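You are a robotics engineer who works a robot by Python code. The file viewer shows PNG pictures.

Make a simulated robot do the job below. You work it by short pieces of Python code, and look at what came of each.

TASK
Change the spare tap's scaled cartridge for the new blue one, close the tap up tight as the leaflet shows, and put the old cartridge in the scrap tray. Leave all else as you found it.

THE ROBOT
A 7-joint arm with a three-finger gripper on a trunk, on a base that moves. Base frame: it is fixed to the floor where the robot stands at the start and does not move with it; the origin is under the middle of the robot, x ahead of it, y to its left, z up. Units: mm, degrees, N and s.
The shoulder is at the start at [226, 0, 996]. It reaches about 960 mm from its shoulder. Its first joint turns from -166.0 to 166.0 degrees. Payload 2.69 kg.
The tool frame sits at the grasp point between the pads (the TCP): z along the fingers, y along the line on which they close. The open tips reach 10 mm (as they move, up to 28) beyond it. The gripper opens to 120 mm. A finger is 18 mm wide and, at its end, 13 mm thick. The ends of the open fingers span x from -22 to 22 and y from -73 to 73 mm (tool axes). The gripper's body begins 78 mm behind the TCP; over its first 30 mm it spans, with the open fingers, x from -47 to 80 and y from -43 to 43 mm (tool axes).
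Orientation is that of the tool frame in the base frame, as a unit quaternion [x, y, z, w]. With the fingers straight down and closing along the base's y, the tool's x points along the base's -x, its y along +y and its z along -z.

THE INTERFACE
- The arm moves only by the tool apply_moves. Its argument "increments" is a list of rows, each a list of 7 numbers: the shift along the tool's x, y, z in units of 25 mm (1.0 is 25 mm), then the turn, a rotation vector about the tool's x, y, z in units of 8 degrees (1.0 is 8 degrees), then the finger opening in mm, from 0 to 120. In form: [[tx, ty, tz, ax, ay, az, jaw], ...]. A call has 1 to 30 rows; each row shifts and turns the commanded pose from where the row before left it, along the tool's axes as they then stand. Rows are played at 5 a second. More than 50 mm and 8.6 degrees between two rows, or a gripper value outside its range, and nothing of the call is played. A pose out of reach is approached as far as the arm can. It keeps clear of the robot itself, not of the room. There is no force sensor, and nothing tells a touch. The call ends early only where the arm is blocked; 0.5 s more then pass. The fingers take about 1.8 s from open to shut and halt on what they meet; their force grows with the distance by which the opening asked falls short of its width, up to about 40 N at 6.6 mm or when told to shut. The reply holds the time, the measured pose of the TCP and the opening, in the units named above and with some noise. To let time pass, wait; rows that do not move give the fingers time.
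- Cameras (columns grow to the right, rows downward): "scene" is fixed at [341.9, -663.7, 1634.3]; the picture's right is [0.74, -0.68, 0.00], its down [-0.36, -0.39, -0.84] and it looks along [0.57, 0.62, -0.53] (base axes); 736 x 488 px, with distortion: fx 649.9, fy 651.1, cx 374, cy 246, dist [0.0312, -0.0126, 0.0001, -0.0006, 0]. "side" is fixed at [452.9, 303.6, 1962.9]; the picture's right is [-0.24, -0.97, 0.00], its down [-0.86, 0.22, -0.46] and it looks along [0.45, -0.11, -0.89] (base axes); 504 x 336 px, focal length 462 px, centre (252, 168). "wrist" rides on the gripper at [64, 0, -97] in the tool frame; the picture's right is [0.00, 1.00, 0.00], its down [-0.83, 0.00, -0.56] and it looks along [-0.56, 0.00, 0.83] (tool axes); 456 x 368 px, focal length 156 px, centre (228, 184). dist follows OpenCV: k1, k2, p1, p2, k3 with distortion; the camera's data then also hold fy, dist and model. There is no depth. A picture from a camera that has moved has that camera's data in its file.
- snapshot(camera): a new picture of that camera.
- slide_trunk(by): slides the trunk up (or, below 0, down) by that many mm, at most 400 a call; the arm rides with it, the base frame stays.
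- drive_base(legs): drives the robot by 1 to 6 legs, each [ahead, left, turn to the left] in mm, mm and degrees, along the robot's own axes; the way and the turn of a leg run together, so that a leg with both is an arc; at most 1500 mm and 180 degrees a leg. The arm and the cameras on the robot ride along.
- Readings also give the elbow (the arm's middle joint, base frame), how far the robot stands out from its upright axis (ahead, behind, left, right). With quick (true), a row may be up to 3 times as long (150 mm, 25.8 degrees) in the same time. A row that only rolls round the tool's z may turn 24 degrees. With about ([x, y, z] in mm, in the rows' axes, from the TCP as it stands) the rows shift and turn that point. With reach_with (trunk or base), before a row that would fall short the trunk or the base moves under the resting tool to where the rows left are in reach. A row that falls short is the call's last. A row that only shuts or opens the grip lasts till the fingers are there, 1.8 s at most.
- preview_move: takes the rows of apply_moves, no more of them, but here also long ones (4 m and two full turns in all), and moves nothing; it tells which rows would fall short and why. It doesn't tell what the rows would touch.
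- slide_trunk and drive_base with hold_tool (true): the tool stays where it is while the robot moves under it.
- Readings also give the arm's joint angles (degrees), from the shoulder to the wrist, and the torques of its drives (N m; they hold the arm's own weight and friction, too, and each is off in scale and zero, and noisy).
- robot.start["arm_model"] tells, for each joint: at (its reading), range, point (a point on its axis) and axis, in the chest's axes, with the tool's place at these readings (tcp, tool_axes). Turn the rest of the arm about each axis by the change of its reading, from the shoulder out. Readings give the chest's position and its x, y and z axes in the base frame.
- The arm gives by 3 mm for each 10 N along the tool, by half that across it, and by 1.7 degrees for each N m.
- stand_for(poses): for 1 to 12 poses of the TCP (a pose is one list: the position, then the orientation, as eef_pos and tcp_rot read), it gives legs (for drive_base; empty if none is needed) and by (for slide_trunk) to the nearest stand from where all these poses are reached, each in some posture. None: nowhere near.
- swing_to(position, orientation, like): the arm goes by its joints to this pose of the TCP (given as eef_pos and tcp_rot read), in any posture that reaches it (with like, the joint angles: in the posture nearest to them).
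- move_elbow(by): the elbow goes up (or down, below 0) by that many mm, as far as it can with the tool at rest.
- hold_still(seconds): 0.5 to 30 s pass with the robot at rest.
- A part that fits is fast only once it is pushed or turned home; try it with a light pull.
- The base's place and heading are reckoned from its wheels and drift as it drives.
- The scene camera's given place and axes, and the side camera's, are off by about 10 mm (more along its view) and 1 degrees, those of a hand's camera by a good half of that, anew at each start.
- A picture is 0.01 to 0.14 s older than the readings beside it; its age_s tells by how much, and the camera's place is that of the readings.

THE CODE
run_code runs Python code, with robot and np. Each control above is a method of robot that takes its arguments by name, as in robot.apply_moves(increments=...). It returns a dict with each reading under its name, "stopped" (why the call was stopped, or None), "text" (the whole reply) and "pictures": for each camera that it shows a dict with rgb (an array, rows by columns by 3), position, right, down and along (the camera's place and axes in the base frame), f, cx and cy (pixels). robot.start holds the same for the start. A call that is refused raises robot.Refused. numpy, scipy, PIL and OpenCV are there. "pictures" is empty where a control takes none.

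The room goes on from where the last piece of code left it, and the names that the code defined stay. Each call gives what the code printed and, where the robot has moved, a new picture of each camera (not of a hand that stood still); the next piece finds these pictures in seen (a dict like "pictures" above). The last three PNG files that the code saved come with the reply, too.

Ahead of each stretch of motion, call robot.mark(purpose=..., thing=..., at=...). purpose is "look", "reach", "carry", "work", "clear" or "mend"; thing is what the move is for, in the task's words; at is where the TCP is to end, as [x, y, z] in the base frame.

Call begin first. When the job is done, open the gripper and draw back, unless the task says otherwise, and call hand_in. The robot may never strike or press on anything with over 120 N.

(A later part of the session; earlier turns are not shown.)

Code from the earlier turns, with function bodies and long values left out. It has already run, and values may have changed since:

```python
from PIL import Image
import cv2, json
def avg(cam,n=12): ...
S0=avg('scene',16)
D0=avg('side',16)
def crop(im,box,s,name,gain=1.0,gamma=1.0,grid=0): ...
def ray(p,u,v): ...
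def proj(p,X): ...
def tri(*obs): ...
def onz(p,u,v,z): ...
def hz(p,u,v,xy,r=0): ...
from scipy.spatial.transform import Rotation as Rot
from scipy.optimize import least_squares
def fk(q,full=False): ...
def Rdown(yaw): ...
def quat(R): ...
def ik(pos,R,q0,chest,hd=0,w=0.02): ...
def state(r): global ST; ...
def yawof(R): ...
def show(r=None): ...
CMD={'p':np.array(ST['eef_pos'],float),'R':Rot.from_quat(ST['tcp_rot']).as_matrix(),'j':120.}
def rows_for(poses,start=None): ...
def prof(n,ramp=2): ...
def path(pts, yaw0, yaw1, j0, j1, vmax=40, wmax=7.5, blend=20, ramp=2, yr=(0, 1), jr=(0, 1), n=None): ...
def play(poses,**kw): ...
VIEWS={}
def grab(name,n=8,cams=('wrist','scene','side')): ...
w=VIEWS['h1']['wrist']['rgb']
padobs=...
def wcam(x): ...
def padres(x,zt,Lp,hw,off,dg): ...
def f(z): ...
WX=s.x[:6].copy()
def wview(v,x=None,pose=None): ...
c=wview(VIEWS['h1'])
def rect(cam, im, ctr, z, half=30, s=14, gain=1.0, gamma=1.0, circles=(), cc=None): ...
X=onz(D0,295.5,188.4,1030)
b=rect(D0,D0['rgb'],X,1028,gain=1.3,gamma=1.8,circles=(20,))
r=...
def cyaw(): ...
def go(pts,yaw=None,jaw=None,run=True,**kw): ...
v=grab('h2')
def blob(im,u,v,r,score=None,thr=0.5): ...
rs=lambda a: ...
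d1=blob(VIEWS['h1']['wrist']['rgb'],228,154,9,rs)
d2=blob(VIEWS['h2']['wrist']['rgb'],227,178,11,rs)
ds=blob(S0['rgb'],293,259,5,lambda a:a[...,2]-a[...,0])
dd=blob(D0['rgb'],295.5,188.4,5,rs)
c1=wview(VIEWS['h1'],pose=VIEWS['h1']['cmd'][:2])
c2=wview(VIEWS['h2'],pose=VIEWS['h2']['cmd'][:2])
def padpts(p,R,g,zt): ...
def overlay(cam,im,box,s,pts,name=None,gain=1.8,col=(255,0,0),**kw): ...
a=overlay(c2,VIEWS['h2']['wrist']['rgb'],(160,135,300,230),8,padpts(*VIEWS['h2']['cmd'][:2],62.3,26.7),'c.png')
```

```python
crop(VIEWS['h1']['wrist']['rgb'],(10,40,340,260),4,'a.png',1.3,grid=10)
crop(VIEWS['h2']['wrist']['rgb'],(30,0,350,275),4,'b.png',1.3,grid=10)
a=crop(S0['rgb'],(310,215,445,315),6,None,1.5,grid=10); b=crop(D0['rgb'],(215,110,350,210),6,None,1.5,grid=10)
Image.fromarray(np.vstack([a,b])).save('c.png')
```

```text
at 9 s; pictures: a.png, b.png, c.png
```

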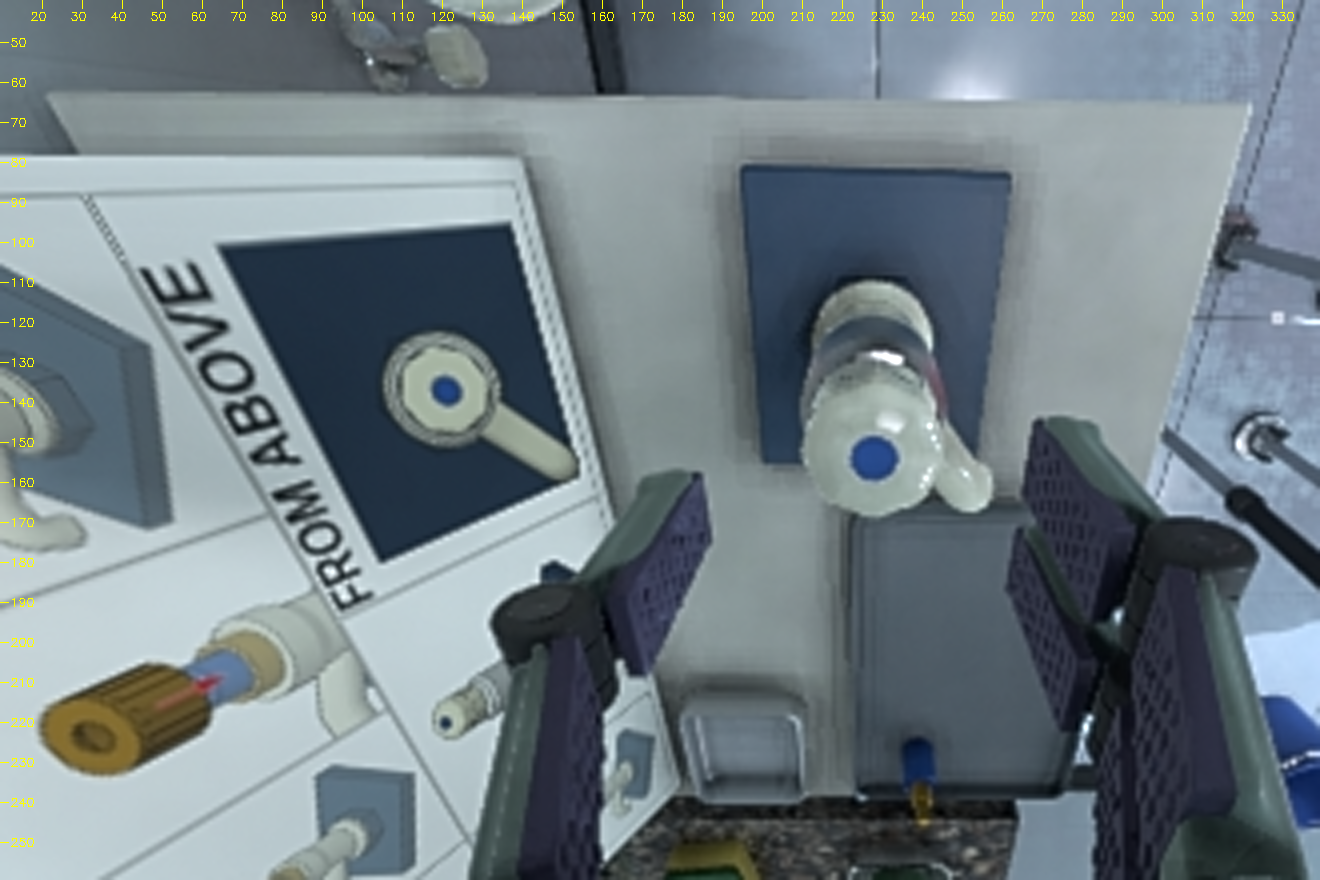

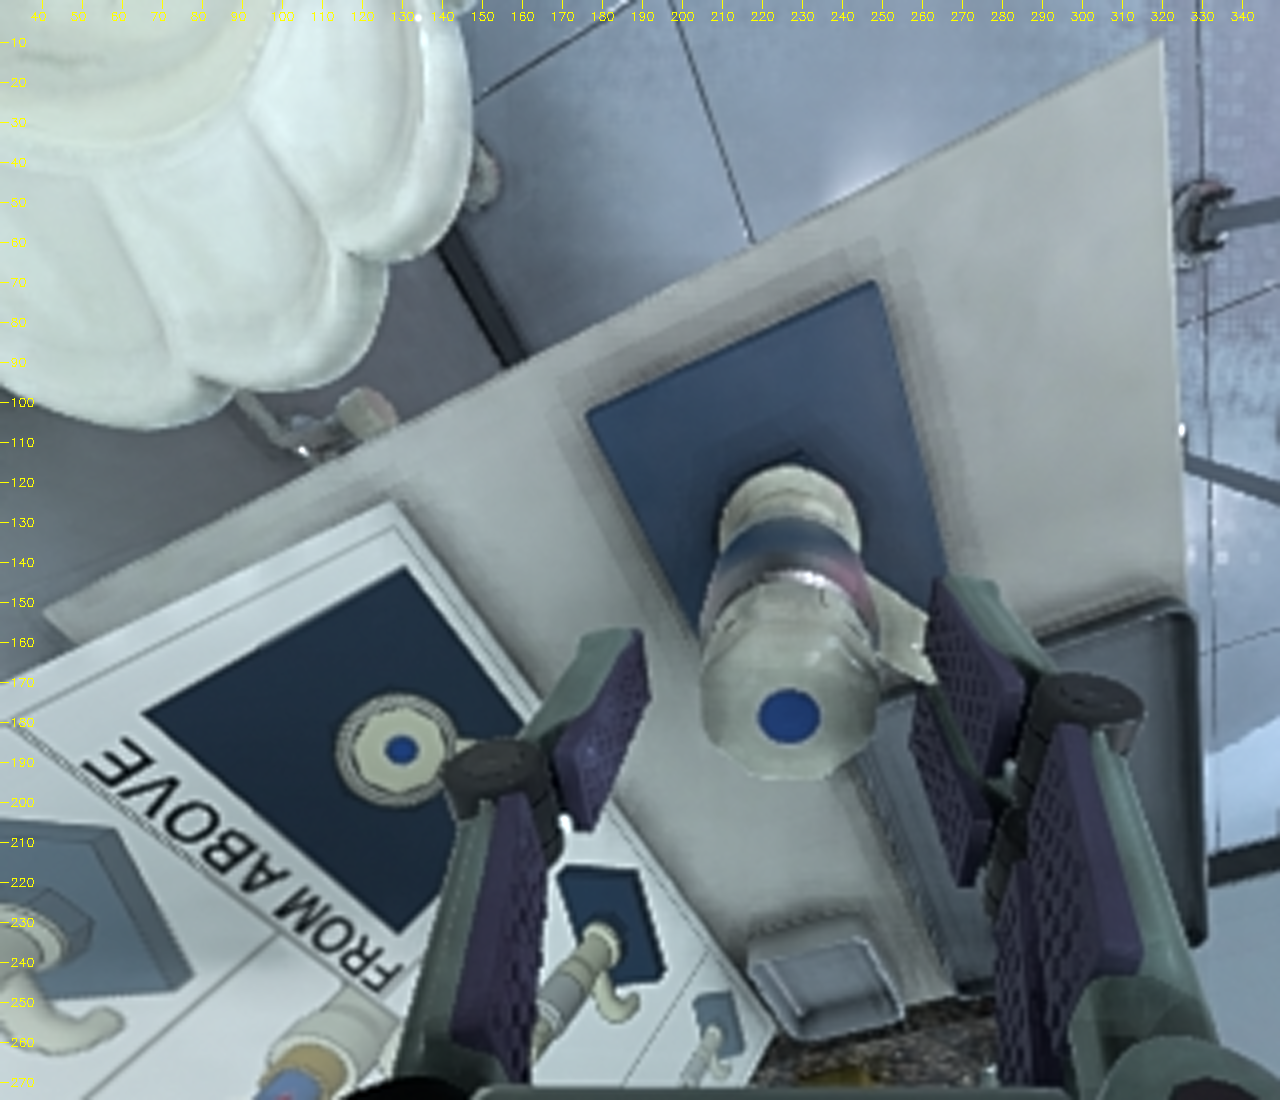

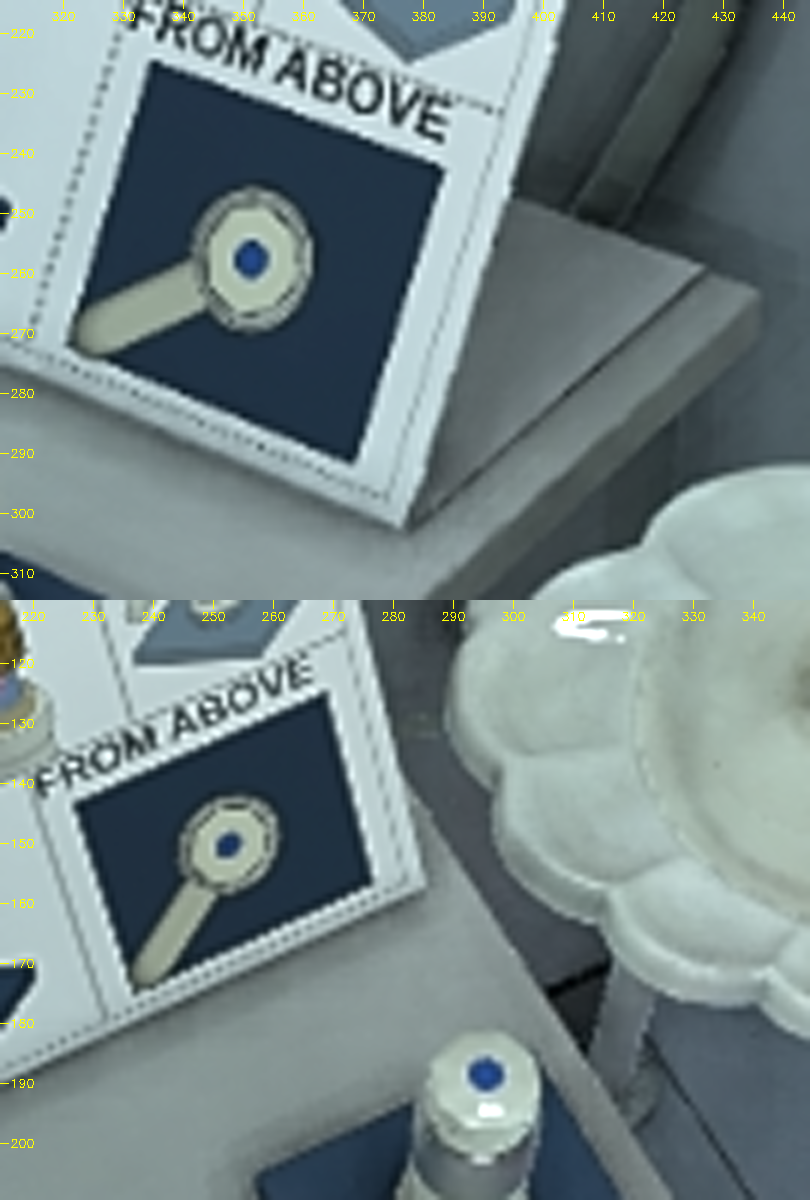

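```python
from scipy.ndimage import map_coordinates, gaussian_filter
def edge_off(im,P,Nn,rng=2.0,sign=0):
    t=np.arange(-rng-1,rng+1.01,0.1); out=[];st=[]
    for p,n in zip(P,Nn):
        pr=np.stack([map_coordinates(im[...,k],[p[1]+t*n[1],p[0]+t*n[0]],order=1,mode='nearest') for k in range(3)],1)
        pr=gaussian_filter(pr,(4,0)); d=np.gradient(pr,axis=0); g=np.linalg.norm(d,axis=1)
        if sign: g=g*(np.sign(d.sum(1))==sign)
        g[np.abs(t)>rng]=0; i=np.argmax(g); m=(np.abs(t-t[i])<0.9)&(g>0.6*g[i])
        out.append((t[m]*g[m]).sum()/g[m].sum() if m.any() else 0); st.append(g[i]*10)
    return np.array(out),np.array(st)
def line(im,a,b,f0=0.1,f1=0.9,rng=1.8):
    a,b=np.array(a,float),np.array(b,float); d=(b-a)/np.linalg.norm(b-a); n=np.array([-d[1],d[0]])
    s=np.linspace(f0,f1,max(8,int(np.linalg.norm(b-a)*(f1-f0)))); P=a+np.outer(s,b-a); o,_=edge_off(im,P,[n]*len(s),rng)
    r=least_squares(lambda z:z[0]+z[1]*s-o,[0,0],loss='cauchy',f_scale=0.3).x
    return np.cross(np.r_[a+n*r[0],1],np.r_[b+n*(r[0]+r[1]),1])
def corner(im,c,a,b,f1=0.8):
    x=np.cross(line(im,c,a,0.06,f1),line(im,c,b,0.06,f1)); return tuple(x[:2]/x[2])
IM={'h1':VIEWS['h1']['wrist']['rgb'],'h2':VIEWS['h2']['wrist']['rgb'],'S':S0['rgb'],'D':D0['rgb']}
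sq={'h1':[(104.7,180.3),(63.5,100.5),(137,95),(154.5,159)],'h2':[(129,233),(64.5,177.5),(131,141),(160,179)],'S':[(334,224),(383.8,242.7),(368.5,292),(320.3,271.7)],'D':[(226.5,143.3),(269,124.5),(276.7,156.5),(236.5,175)]}
OBS=[]
for k,q in sq.items():
    OBS.append(('sqTL',k,corner(IM[k],q[0],q[1],q[3] if k!='h2' else (137,225)),0.25))
    OBS.append(('sqTR',k,corner(IM[k],q[1],q[0],q[2]),0.2)); OBS.append(('sqBR',k,corner(IM[k],q[2],q[1],q[3]),0.2))
for k,(u,v,r) in dict(h1=(120.9,137.2,6),h2=(129.8,186.8,6),S=(351.2,257.6,5),D=(252.4,150.2,4)).items(): OBS.append(('ldot',k,blob(IM[k],u,v,r,rs)[0],0.2))
for k,d in dict(h1=d1,h2=d2,S=ds,D=dd).items(): OBS.append(('dot',k,d[0],0.15))
OBS+=[('tabFR','h1',corner(IM['h1'],(322.5,65),(200,63.7),(301,146)),0.4),('tabFR','h2',corner(IM['h2'],(320.5,8.7),(165,86.5),(326,145)),0.4),('tabFR','D',(356,254),1.0),
 ('tabBR','h1',(21,62.3),0.6),('tabBR','h2',(40,152.3),0.6),('tabBR','S',(436.5,263),0.6),
 ('plFR','h1',corner(IM['h1'],(262.3,82.5),(195,80.7),(256,145)),0.4),('plFR','h2',corner(IM['h2'],(248.7,69.2),(175.5,103),(266,142)),0.4),('plFR','S',(306,357.8),0.6),('plFR','D',(324.7,220.7),0.6),
 ('plBR','h1',corner(IM['h1'],(194.5,80.7),(262,82.5),(200,155)),0.4),('plBR','h2',corner(IM['h2'],(175.5,103),(248.7,69.2),(204,159)),0.4),('plBR','S',(346,324),0.6),
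 ('plBL','h1',(200,155.3),0.5),('plBL','D',(256.8,205.8),0.5),
 ('plFL','S',(249.5,329),0.5),('plFL','D',(278,244),0.6),
 ('stem','h1',(240.3,244.7),0.7),('stem','S',(164.8,258),0.5),('stem','D',(182.7,276.3),0.6),
 ('lfTL','S',(259.5,108.5),0.7),('lfTL','D',(90,124),0.7),('lfTR','S',(423,154),0.7),('lfTR','D',(261.5,54.5),0.7),
 ('lfBR','S',(376.7,302.7),0.5),('lfBR','D',(285.5,157),0.5),('lfBR','h1',(140,78.3),0.6),('lfBR','h2',(127.5,124.5),0.6)]
# pad corners seen by the scene camera: (view, tool x, side, tip?, pixel)
PADS=[('h2',-8.6,-1,1,(309.8,258.0)),('h2',8.6,-1,1,(314.7,262.4)),('h2',-8.6,-1,0,(309.6,234.6)),('h1',-8.6,-1,1,(304.6,228.2)),('h1',8.6,-1,1,(312.3,231.4)),('h1',-8.6,-1,0,(304,205)),('h2',21.4,1,1,(284.2,278.3)),('h1',21.4,1,1,(290,253.3))]
padobs[62.3]=None
def pert(cam,x):
    Rr=Rot.from_rotvec(np.radians(x[3:6])).as_matrix(); c={k:v for k,v in cam.items() if k!='rgb'}
    c['position']=cam['position']+x[:3]
    for k in('right','down','along'): c[k]=Rr@(cam[k]/np.linalg.norm(cam[k]))
    return c
del padobs[62.3]
def ba(OBS,wv,verbose=True):
    names=sorted({o[0] for o in OBS}); nv=len(wv)
    def unpack(z):
        cams={'S':pert(S0,z[12:18]),'D':pert(D0,z[18:24])}; poses={}
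        for i,k in enumerate(wv):
            e=z[24+6*i:30+6*i]; p,R=VIEWS[k]['cmd'][:2]; poses[k]=(p+e[:3],Rot.from_rotvec(np.radians(e[3:])).as_matrix()@R); cams[k]=wview(None,z[:6],poses[k])
        return cams,poses,dict(zip(names,z[24+6*nv:].reshape(-1,3)))
    z0=np.r_[WX,25.6,48,8.6,12.8,2,10,np.zeros(12+6*nv)]; cams,_,_=unpack(np.r_[z0,np.zeros(3*len(names))])
    z0=np.r_[z0,np.concatenate([tri(*[(cams[o[1]],*o[2]) for o in OBS if o[0]==n])[0] for n in names])]
    def f(z):
        cams,poses,X=unpack(z)
        r=[(proj(cams[k],X[n])[0]-uv)/sg for n,k,uv,sg in OBS]
        for k,x,sg,tip,uv in PADS:
            g=VIEWS[k]['st']['finger_gap']; zt=z[6]+(1.0 if k=='h2' else 0)
            r.append((proj(cams['S'],poses[k][0]+poses[k][1]@np.array([x,sg*(g+z[10])/2,zt-(0 if tip else z[7])]))[0]-uv)/0.4)
        pr=padres(z[:6],{119.9:z[11],70.1:z[6]},z[7],z[8],z[9],z[10]); pr[14:16]=0
        r+=[pr/0.7,z[:3]/4,z[3:6]/0.5,[(z[8]-9)/0.3,(z[9]-13)/0.3,z[10]/1,(z[11]-10)/0.5,(z[6]-25.8)/0.7],z[12:15]/12,z[15:18]/1,z[18:21]/12,z[21:24]/1]
        for i in range(nv): r+=[z[24+6*i:27+6*i]/0.6,z[27+6*i:30+6*i]/0.12]
        r+=[[(X['tabFR'][2]-X['tabBR'][2])/1.,(X['plFR'][2]-X['plBR'][2])/1.,(X['plFR'][2]-X['plBL'][2])/1.,(X['plFR'][2]-X['plFL'][2])/1.,(X['sqTL'][2]-X['sqTR'][2])/0.3]]
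        return np.concatenate(r)
    s=least_squares(f,z0,loss='soft_l1',f_scale=1.5); cams,poses,X=unpack(s.x); sd=np.sqrt(np.diag(np.linalg.inv(s.jac.T@s.jac)))
    if verbose:
        print('wrist',s.x[:12],'\n sd',sd[:12]);print('S',s.x[12:18],'D',s.x[18:24]);print(s.x[24:24+6*nv].reshape(-1,6))
        for i,n in enumerate(names): print(n,X[n],sd[24+6*nv+3*i:27+6*nv+3*i],[(o[1],(proj(cams[o[1]],X[n])[0]-o[2]).round(1).tolist()) for o in OBS if o[0]==n])
        print(s.fun[2*len(OBS):2*len(OBS)+2*len(PADS)]*0.4)
    return s.x,cams,poses,X
Z,CAMS,POSES,LM=ba(OBS,['h1','h2'])
print('dot in tool',POSES['h2'][1].T@(LM['dot']-POSES['h2'][0]))
```

```text
wrist [ 1.94  0.49 -4.68 -0.29  0.25 -0.76 25.52 47.27  8.76 12.85  2.35 10.22] 
 sd [0.52 0.58 0.92 0.19 0.2  0.18 0.49 0.46 0.14 0.16 0.63 0.44]
S [-10.55  -2.61   6.74  -0.53  -0.12   0.32] D [ 1.32  6.06  2.62 -0.07  0.19 -0.02]
[[ 0.21  0.96 -0.45  0.08  0.03 -0.13]
 [-0.18 -0.99  0.42  0.01 -0.06  0.15]]
dot [ 851.54  107.12 1023.58] [0.48 0.86 0.93] [('h1', [-0.0, 0.0]), ('h2', [0.0, -0.0]), ('S', [-0.0, -0.0]), ('D', [-0.0, 0.0])]
ldot [1027.12  161.93  920.33] [1.61 1.37 1.84] [('h1', [-0.0, -0.1]), ('h2', [0.1, 0.0]), ('S', [-0.0, -0.0]), ('D', [-0.0, -0.0])]
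lfBR [1014.99   72.37  865.45] [1.8  1.39 2.52] [('S', [0.1, -0.0]), ('D', [0.1, 0.1]), ('h1', [-0.2, 0.3]), ('h2', [0.0, -0.2])]
lfTL [1066.74  515.94 1120.  ] [3.16 3.9  2.97] [('S', [0.0, -0.0]), ('D', [-0.0, 0.0])]
lfTR [1161.55  107.14 1123.88] [3.04 2.14 2.23] [('S', [-0.0, 0.0]), ('D', [0.0, -0.0])]
plBL [892.97 184.39 875.91] [1.4  1.61 2.15] [('h1', [0.3, 0.2]), ('D', [0.1, -0.5])]
plBR [922.12  52.7  876.04] [1.06 1.17 2.06] [('h1', [0.1, -0.1]), ('h2', [0.2, 0.1]), ('S', [0.7, -0.4])]
plFL [781.12 158.88 875.83] [1.36 1.78 2.05] [('S', [-0.1, -0.2]), ('D', [0.3, -0.1])]
plFR [809.25  27.81 876.26] [0.86 1.19 1.96] [('h1', [-0.2, 0.0]), ('h2', [-0.2, 0.1]), ('S', [-0.4, 0.7]), ('D', [0.9, 0.4])]
sqBR [1016.03   97.16  876.36] [1.55 1.26 2.06] [('h1', [-0.0, -0.2]), ('h2', [0.2, 0.1]), ('S', [0.1, -0.1]), ('D', [0.0, 0.0])]
sqTL [1038.1   226.37  964.8 ] [1.65 1.64 1.57] [('h1', [-0.1, -0.1]), ('h2', [0.1, 0.1]), ('S', [-0.0, -0.0]), ('D', [0.0, 0.0])]
sqTR [1066.11  109.56  964.83] [1.78 1.25 1.56] [('h1', [0.1, 0.1]), ('h2', [-0.2, -0.1]), ('S', [0.0, 0.1]), ('D', [-0.1, -0.1])]
stem [745.57 395.74 927.1 ] [1.78 2.76 2.36] [('h1', [0.0, 0.0]), ('S', [-0.1, 0.1]), ('D', [-0.0, -0.2])]
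tabBR [1209.66   96.28  858.15] [3.67 1.88 2.84] [('h1', [-0.1, 0.0]), ('h2', [-0.1, 0.1]), ('S', [-0.2, 0.3])]
tabFR [714.24 -19.38 858.2 ] [1.78 1.61 2.9 ] [('h1', [-0.0, 0.6]), ('h2', [-0.2, -0.4]), ('D', [-1.0, 0.6])]
[ 0.39 -0.05  0.2   0.25 -0.68  0.25  0.14  0.5   0.19  0.36 -0.63 -0.44
  0.08 -0.34 -0.   -0.18]
dot in tool [-5.43  1.49 13.84]
at 9 s; pictures: none, as the robot has not moved
```

```python
WX=Z[:6].copy(); SC=CAMS['S']; DC=CAMS['D']; ax=LM['dot'][:2].copy()
print('handle rim',hz(SC,293,267,ax,18),'handle bottom',hz(SC,294,279,ax,19),'sleeve top',hz(SC,294,281.5,ax,22),'sleeve bottom',hz(SC,295,300.3,ax,24),'flange',hz(SC,297,328,ax,27),'plate',hz(SC,296,334.5,ax,27))
print('cart',tri((SC,169.8,284),(DC,186.2,283.5)),'spout top',hz(SC,267,296,(812,139)))
def circ(c,z,r,n=40): t=np.linspace(0,2*np.pi,n,endpoint=False); return np.stack([c[0]+r*np.cos(t),c[1]+r*np.sin(t),np.full(n,z)],1)
pts=np.vstack([circ(ax,1019,19),circ(ax,996,20),circ(ax,955,24),circ(ax,898,28.5)])
a=overlay(SC,S0['rgb'],(270,245,325,340),10,pts); b=overlay(CAMS['h2'],IM['h2'],(190,108,265,203),10,pts,gain=1.3)
Image.fromarray(np.hstack([a,b])).save('a.png')
go([(851.7,107.5,1029)],jaw=50,vmax=6)
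v=grab('h3',cams=('wrist','scene'))
crop(v['wrist']['rgb'],(170,110,286,240),8,'b.png',1.4,grid=10)
crop(v['scene']['rgb'],(255,220,335,310),10,'c.png',1.8,grid=10)
d3=blob(v['wrist']['rgb'],226,181,12,rs); print(d3); c3=wview(v,pose=v['cmd'][:2]); print(onz(c3,*d3[0],1023.4))
```

```text
handle rim 1018.3501695160683 handle bottom 994.2361366103223 sleeve top 991.1705778908599 sleeve bottom 952.6361360708217 flange 893.2487554044184 plate 878.5616216039022
cart (array([744.6 , 395.83, 864.24]), [0.8, 0.8]) spout top 945.5586140689016
t 9.9 pos [851.2, 108.8, 1029.7] yaw 80.5 tilt [0.25, 0.06] gap 50.4 stopped None 
   q [-44.7, 108.0, 70.8, 96.2, 69.2, 106.1, 41.6] tq [-0.65, 15.33, -8.43, -2.85, 0.02, -0.09, -0.07]
   cmd [851.7, 107.5, 1029.0] err [-0.5, 1.3, 0.7]
((225.55323886871338, 178.89752292633057), (14.478958129882812, 16.681201934814453, 93.32708740234375))
[ 851.47  108.16 1023.4 ]
at 10 s; pictures: scene, wrist, side, a.png, b.png, c.png
```

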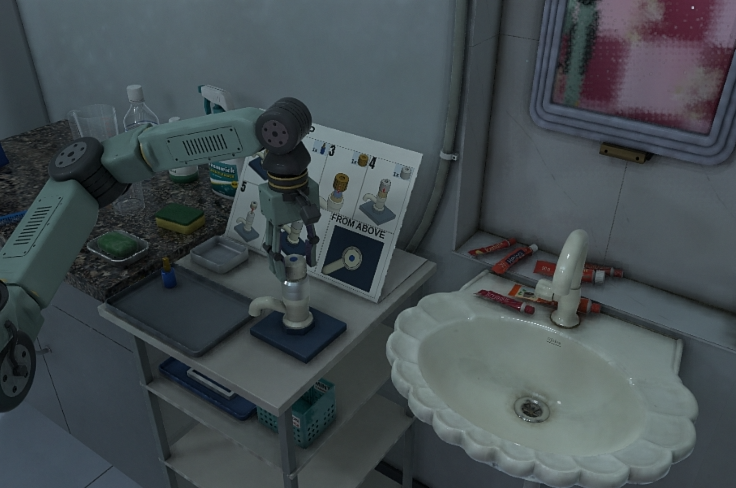

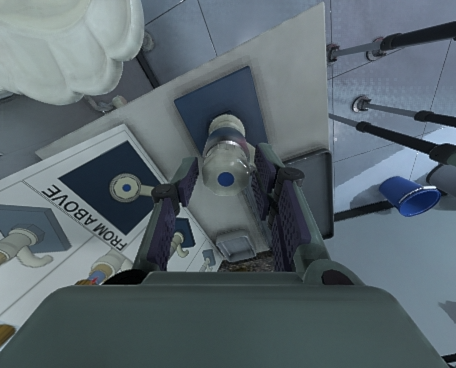

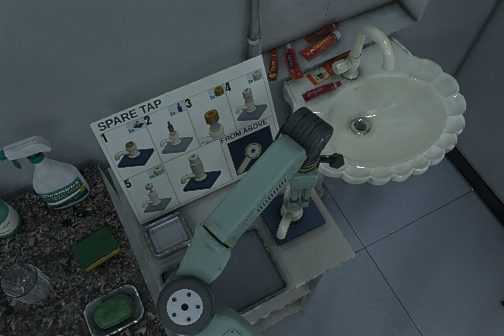

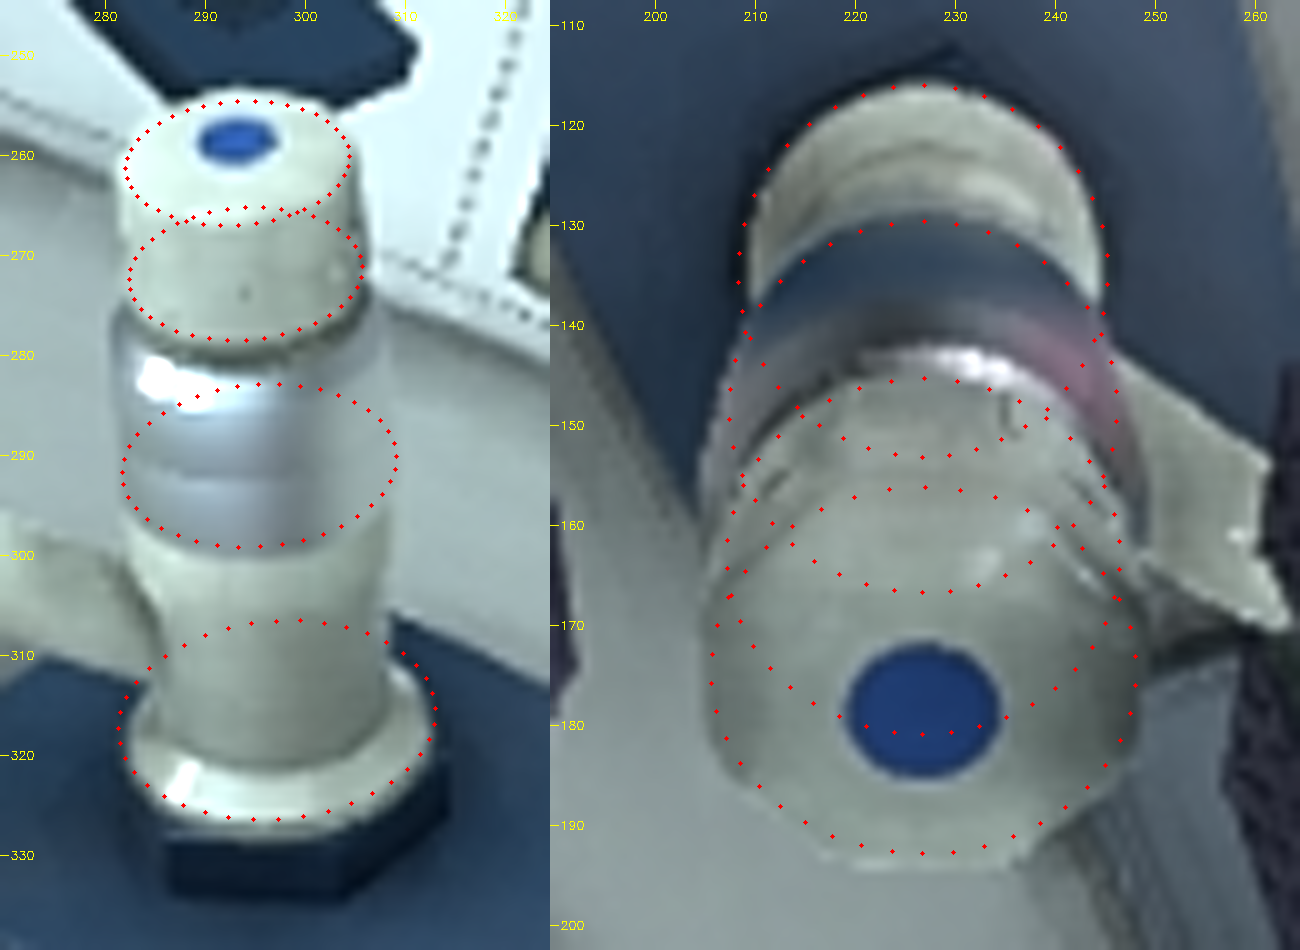

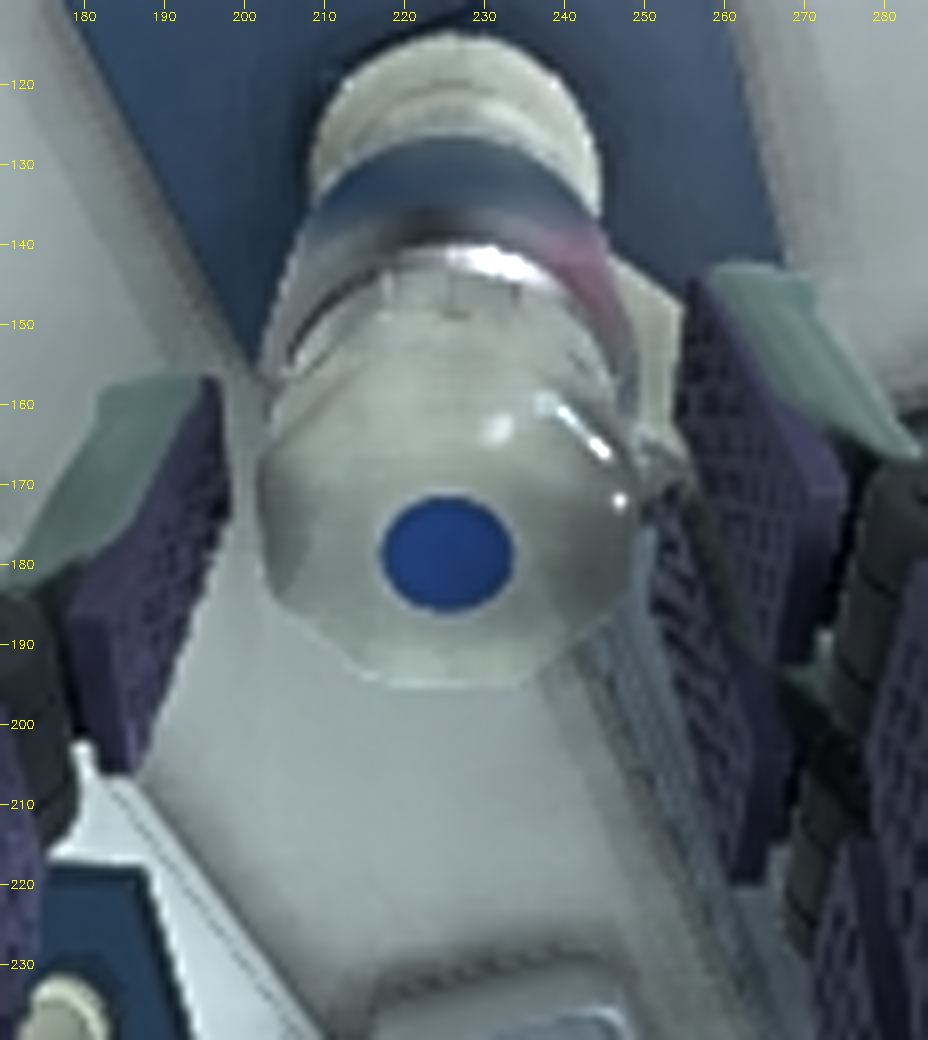

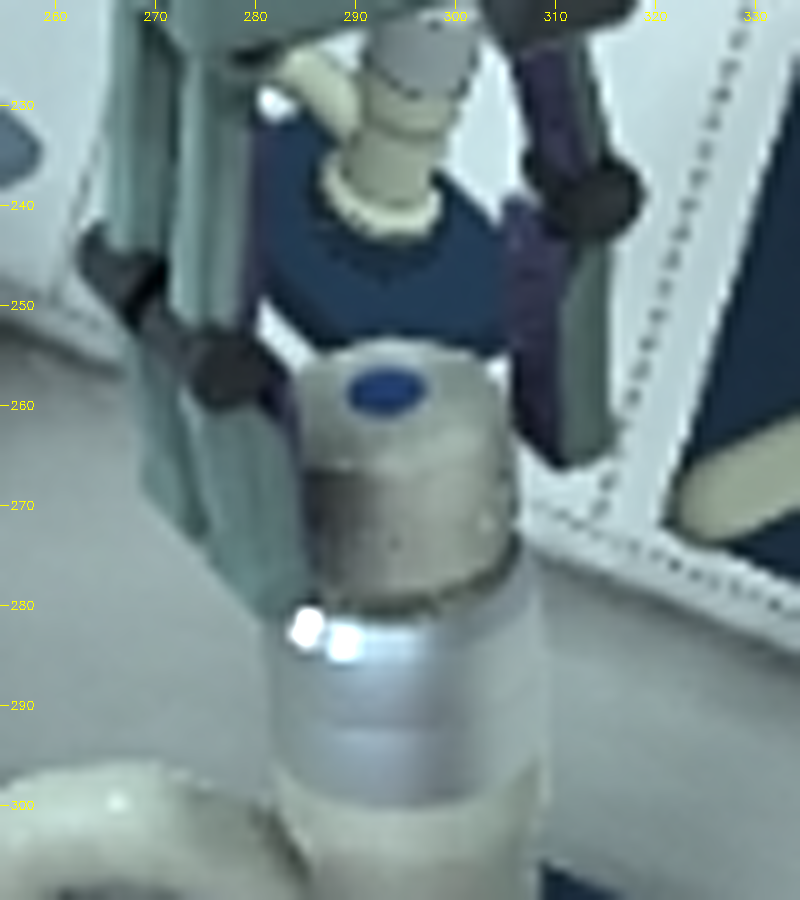

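```python
def jaw(j): 
    r=play([(CMD['p'],CMD['R'],j)]); return r
jaw(0)
v=grab('h4',cams=('wrist','scene'),n=4); print(blob(v['wrist']['rgb'],226,179,12,rs))
robot.mark(purpose='work',thing='tap handle',at=[851.7,107.5,1065])
go([(851.7,107.5,1043)],vmax=4,ramp=1)
v=grab('h5',cams=('wrist','scene'),n=4); print(blob(v['wrist']['rgb'],226,179,12,rs))
a=crop(VIEWS['h4']['scene']['rgb'],(245,220,350,365),6,None,1.8,grid=10);b=crop(v['scene']['rgb'],(245,220,350,365),6,None,1.8,grid=10)
Image.fromarray(np.hstack([a,b])).save('a.png')
```

```text
t 10.9 pos [851.3, 108.8, 1029.8] yaw 80.5 tilt [0.25, 0.06] gap 40.3 stopped None 
   q [-44.7, 108.0, 70.8, 96.2, 69.2, 106.1, 41.6] tq [-0.33, 15.41, -8.39, -3.03, -0.03, 0.03, -0.05]
   cmd [851.7, 107.5, 1029.0] err [-0.4, 1.3, 0.8]
((225.38450050354004, 178.75579833984375), (14.310368537902832, 16.99052619934082, 91.76835632324219))
t 12.4 pos [851.8, 108.3, 1043.0] yaw 80.5 tilt [0.25, 0.06] gap 40.3 stopped None 
   q [-44.4, 109.1, 69.9, 94.7, 68.4, 107.2, 42.2] tq [-0.15, 15.86, -8.56, -3.29, -0.08, 0.06, -0.12]
   cmd [851.7, 107.5, 1043.0] err [0.1, 0.8, 0.0]
((225.3627290725708, 178.76131534576416), (14.305669784545898, 16.912538528442383, 91.13494873046875))
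at 12 s; pictures: scene, wrist, side, a.png
```

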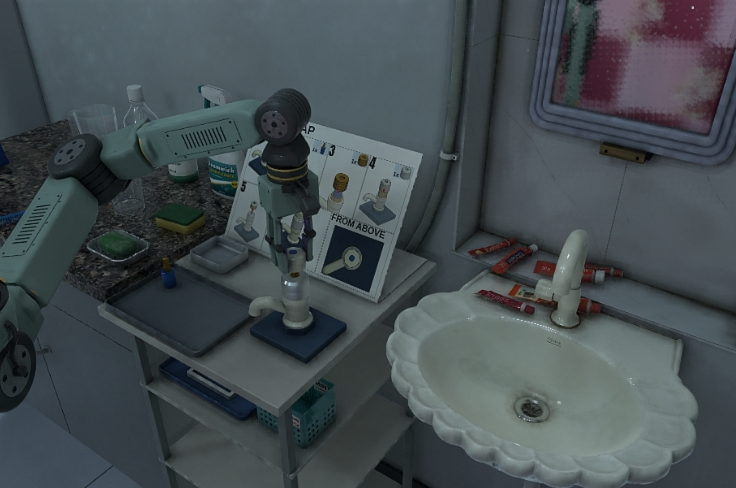

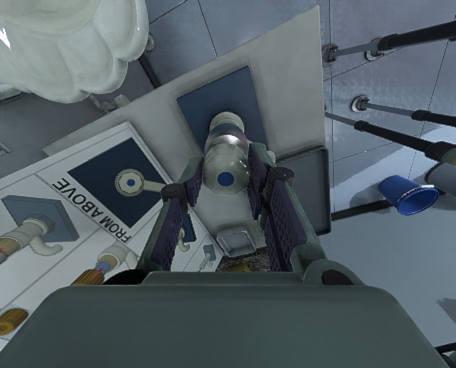

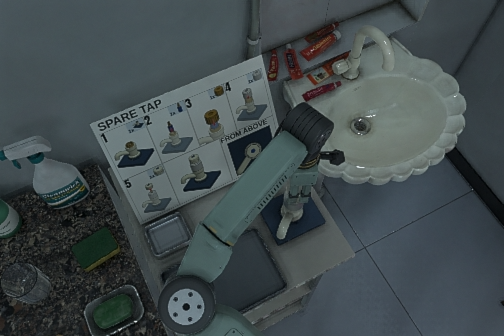

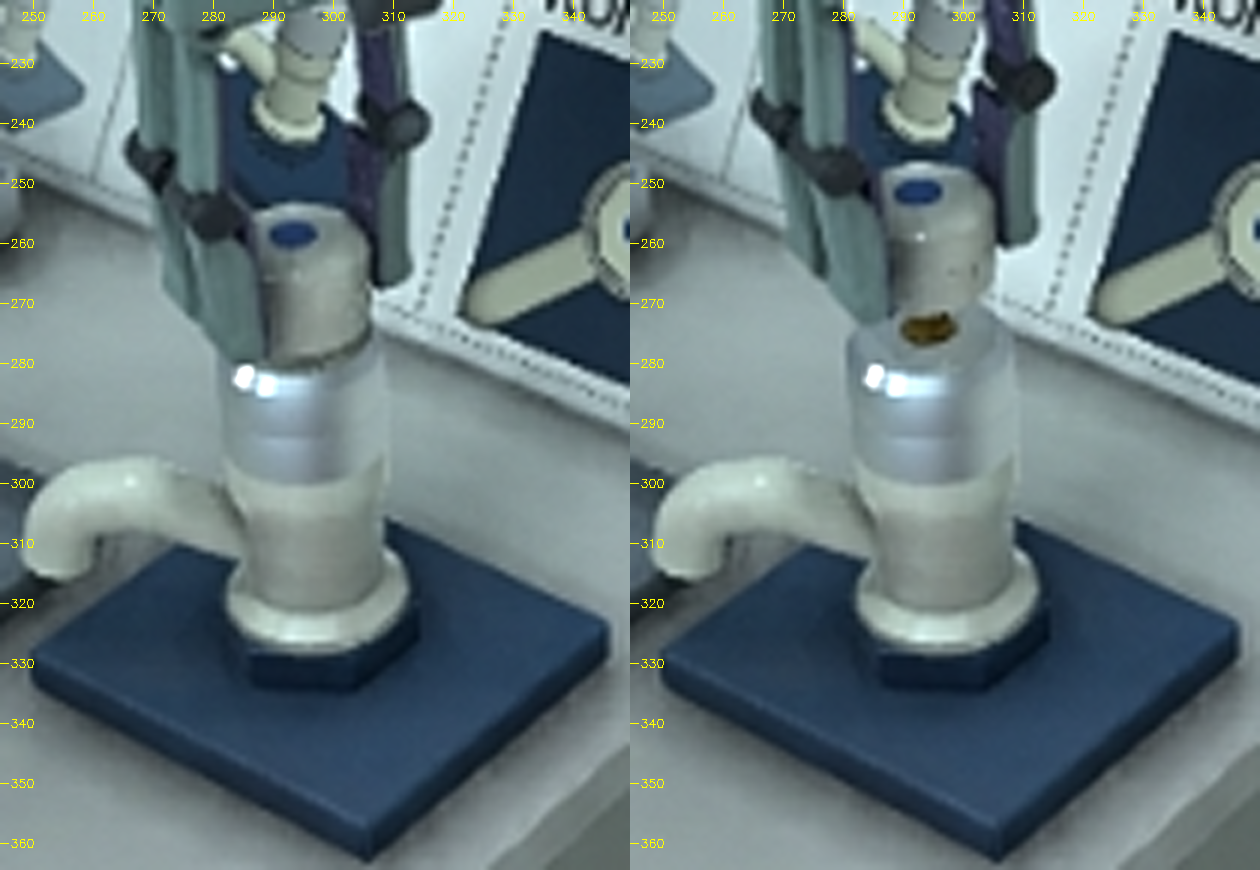

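```python
tc=[onz(DC,u,v,876) for u,v in [(161,273),(255,227),(287,285)]]; tA=tri((SC,106,301),(DC,188,336))[0]; print(tc,tA)
TC=(tc[0]+tc[2])[:2]/2; U=(tc[0]-tc[1])[:2]; LU=np.linalg.norm(U); U/=LU; V=np.array([U[1],-U[0]]); print(TC,U,np.degrees(np.arctan2(U[1],U[0])),LU,np.linalg.norm(tc[1]-tc[2]))
print('cart a,b',(np.array([744.8,395.8])-TC)@U,(np.array([744.8,395.8])-TC)@V)
SP={k:TC+a*U+b*V for k,(a,b) in dict(handle=(-88,-5),sleeve=(-31,-5),nut=(26,-10)).items()}; print(SP)
robot.mark(purpose='carry',thing='tap handle',at=[*SP['handle'],900])
go([(851.7,107.5,1078),(*SP['handle'],1050),(*SP['handle'],906)],yaw=103,blend=55,vmax=32,yr=(0.15,0.7),ramp=3)
v=grab('h6',n=6)
crop(v['wrist']['rgb'],(150,90,306,240),7,'a.png',1.4,grid=10)
crop(v['scene']['rgb'],(150,230,330,365),7,'b.png',1.9,grid=10)
```

```text
[array([779.81, 448.63, 876.  ]), array([837.35, 203.47, 876.  ]), array([679.64, 166.03, 876.  ])] [624.33 412.51 873.86]
[729.72 307.33] [-0.23  0.97] 103.21013323607006 251.82426020491806 162.09674983906817
cart a,b 82.68234771172051 34.89496350811351
{'handle': array([744.97, 220.52]), 'sleeve': array([731.94, 276.01]), 'nut': array([714.05, 330.36])}
t 15.3 pos [745.8, 221.3, 904.9] yaw 102.8 tilt [-0.09, 0.07] gap 40.3 stopped None 
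   q [-73.6, 101.2, 76.9, 125.8, 73.3, 93.8, 22.8] tq [-0.6, 12.6, -8.28, -2.68, -0.01, -0.07, -0.06]
   cmd [744.97, 220.52, 906.0] err [0.83, 0.78, -1.1]
at 15 s; pictures: scene, wrist, side, a.png, b.png
```

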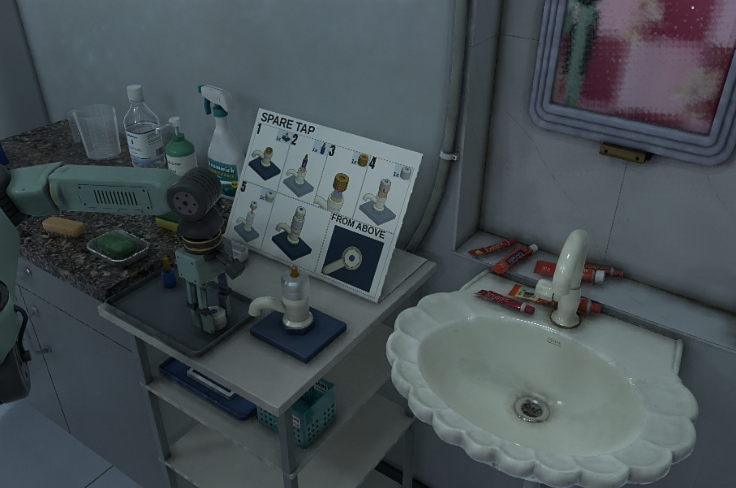

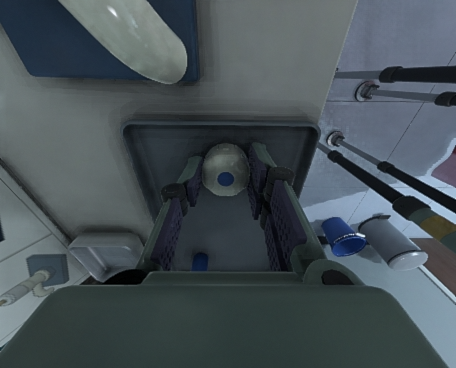

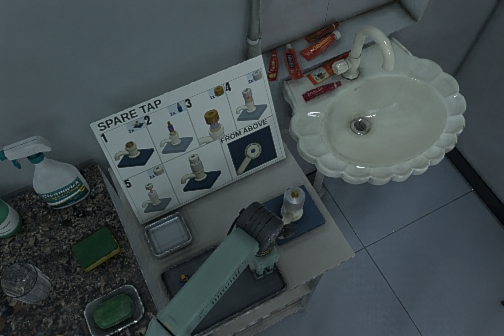

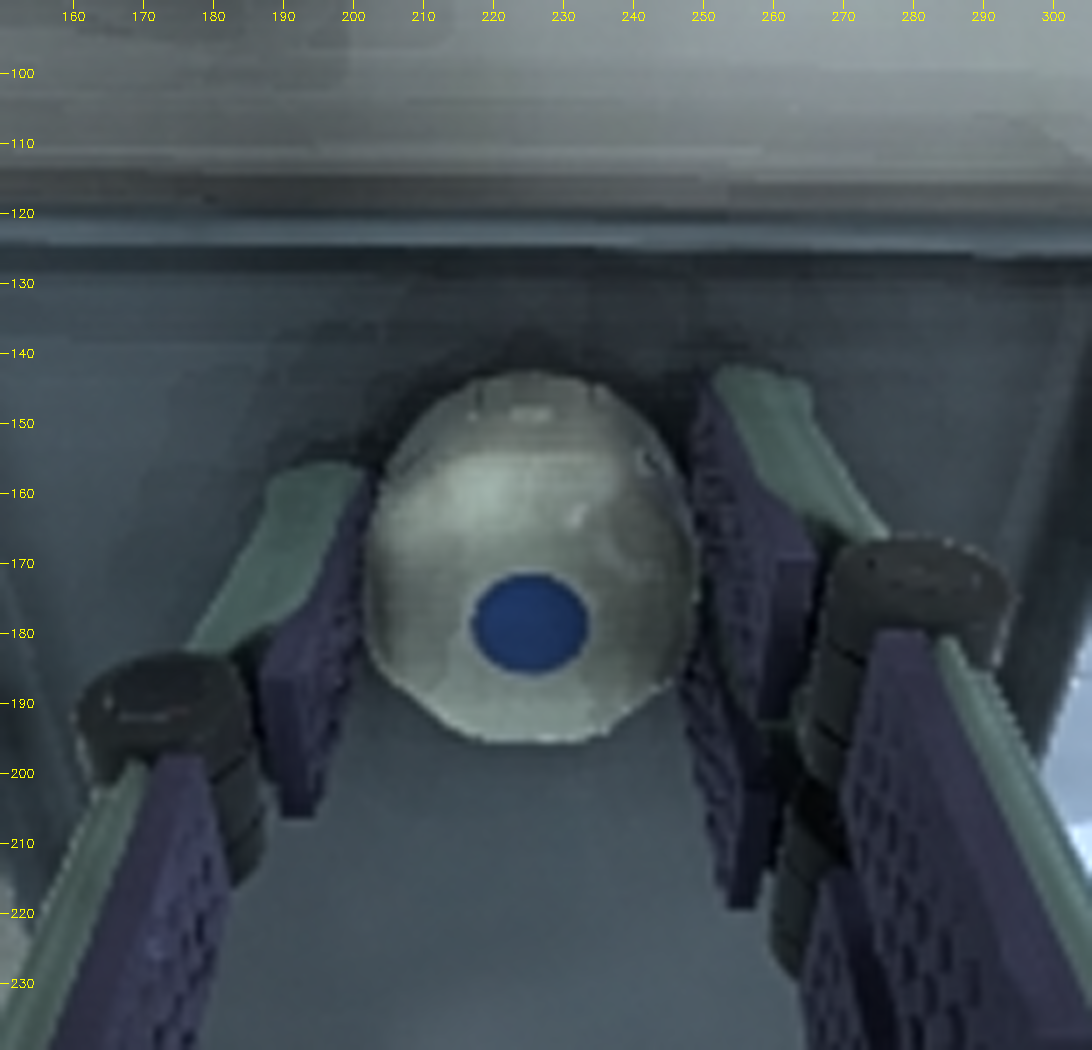

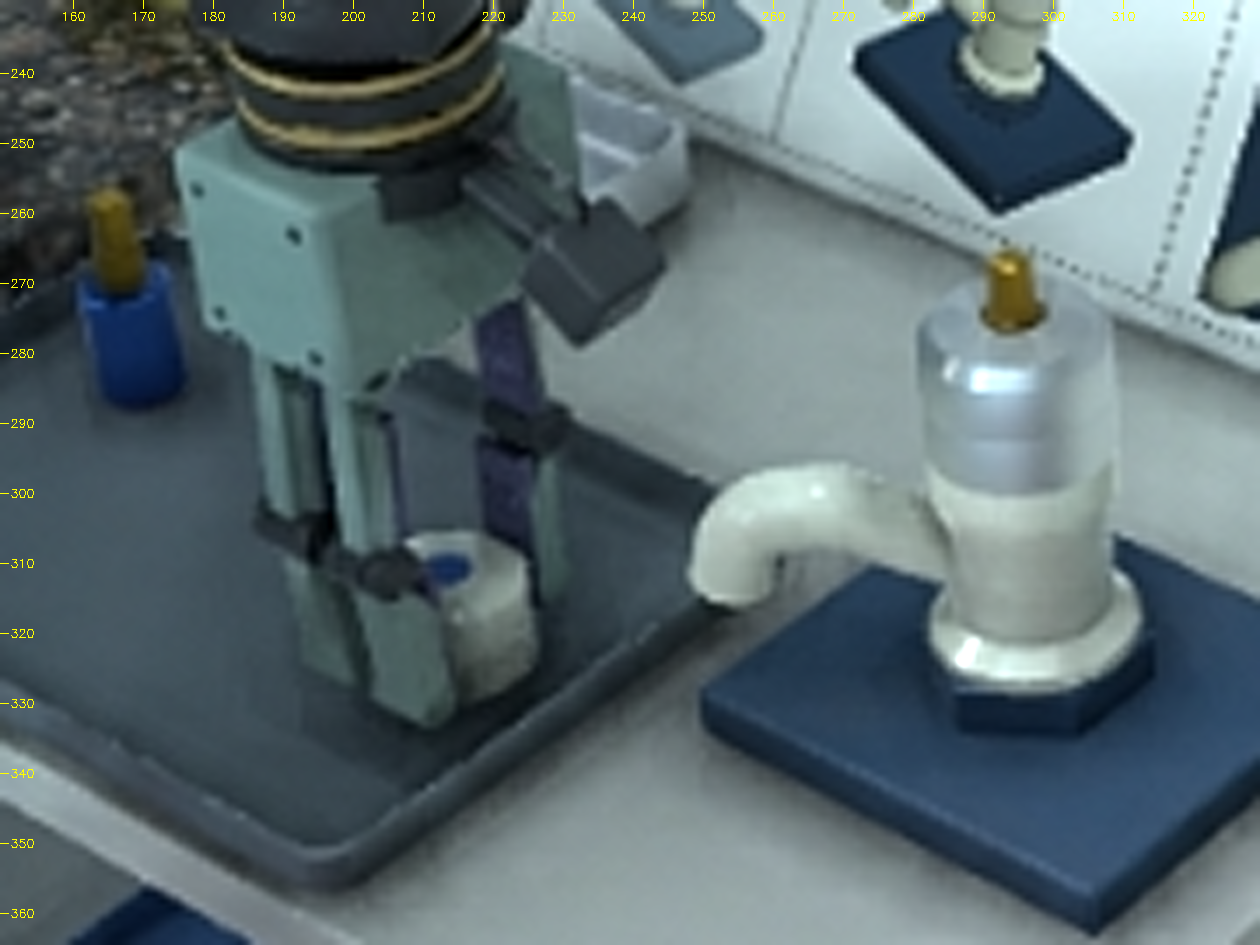

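```python
print(ST['elbow'],ST['chest position'])
go([(*SP['handle'],898.5)],vmax=3,ramp=1)
v=grab('h7',n=4,cams=('wrist','scene'))
for k in('h6','h7'): print(blob(VIEWS[k]['wrist']['rgb'],226,179,12,rs),blob(VIEWS[k]['scene']['rgb'],213.5,311 if k=='h6' else 314,4,lambda a:a[...,2]-a[...,0]))
print(proj(SC,[[745,220.5,906-5.5],[745,220.5,898.5-5.5]]))
```

```text
[509.4, 492.3, 1107.2] [275.9, 168.0, 1029.4]
t 16.3 pos [745.0, 220.9, 900.8] yaw 102.8 tilt [0.07, 0.09] gap 40.3 stopped None 
   q [-73.7, 100.9, 77.5, 126.3, 74.0, 93.3, 22.5] tq [-0.63, 11.47, -6.18, -1.85, 0.0, 0.13, -0.1]
   cmd [744.97, 220.52, 898.5] err [0.03, 0.38, 2.3]
((225.40807628631592, 178.70750904083252), (14.309677124023438, 16.909664154052734, 91.39414978027344)) ((213.64389657974243, 310.6505069732666), (4.582043647766113, 5.571937084197998, 86.12971496582031))
((225.40589237213135, 178.6902093887329), (14.291593551635742, 16.905994415283203, 91.42525482177734)) ((213.53217840194702, 313.31281328201294), (4.481160640716553, 5.615896701812744, 85.71704864501953))
[[212.46 310.47]
 [212.98 313.72]]
at 16 s; pictures: scene, wrist, side
```

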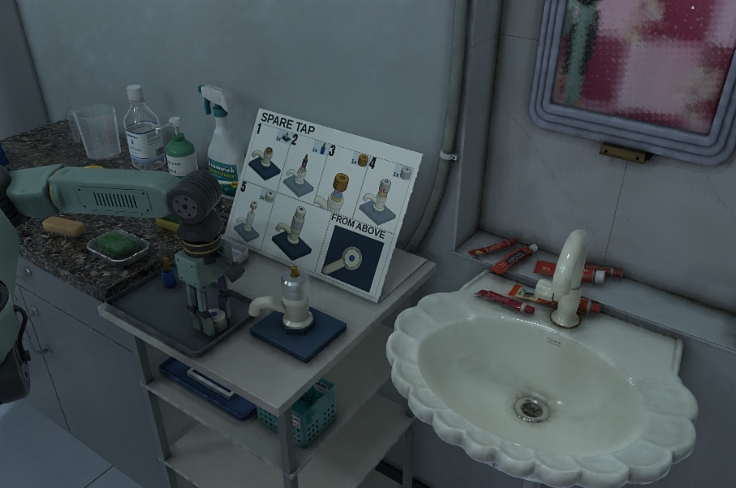

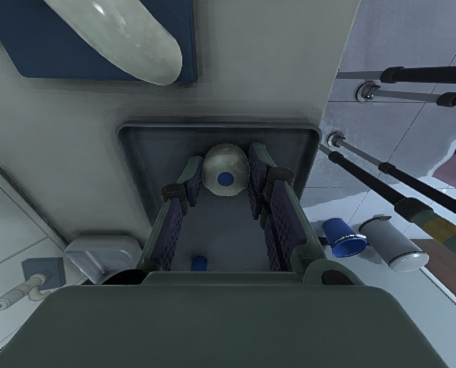

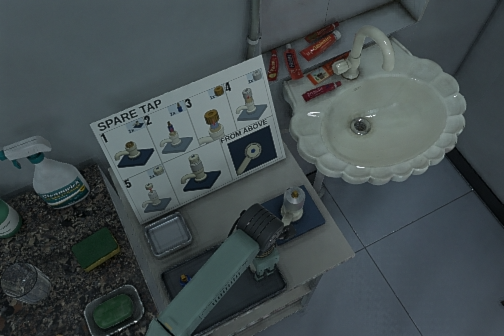

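```python
AX=np.array([851.5,107.8])
robot.mark(purpose='clear',thing='tap handle',at=[*SP['handle'],960])
jaw(60)
v=grab('h8',n=4,cams=('wrist','scene'))
robot.mark(purpose='reach',thing='chrome sleeve',at=[*AX,992])
go([(*SP['handle'],1060),(*AX,1072),(*AX,992)],jaw=64,blend=45,vmax=34,ramp=3,jr=(0.3,0.6))
v=grab('s1',n=6)
crop(v['wrist']['rgb'],(160,110,296,240),8,'a.png',1.4,grid=10)
crop(v['scene']['rgb'],(180,230,360,365),7,'b.png',1.9,grid=10)
```

```text
t 17.1 pos [744.9, 220.8, 898.3] yaw 102.8 tilt [0.07, 0.09] gap 60.3 stopped None 
   q [-73.7, 100.7, 77.7, 126.4, 74.2, 93.2, 22.5] tq [-0.44, 12.41, -8.01, -2.62, -0.04, -0.02, -0.05]
   cmd [744.97, 220.52, 898.5] err [-0.07, 0.28, -0.2]
t 20.3 pos [852.0, 107.5, 990.7] yaw 102.8 tilt [0.09, -0.07] gap 64.6 stopped None 
   q [-47.4, 111.7, 78.4, 99.7, 66.5, 96.9, 20.8] tq [-0.9, 14.58, -8.79, -3.49, 0.01, -0.05, -0.06]
   cmd [851.5, 107.8, 992.0] err [0.5, -0.3, -1.3]
at 20 s; pictures: scene, wrist, side, a.png, b.png
```

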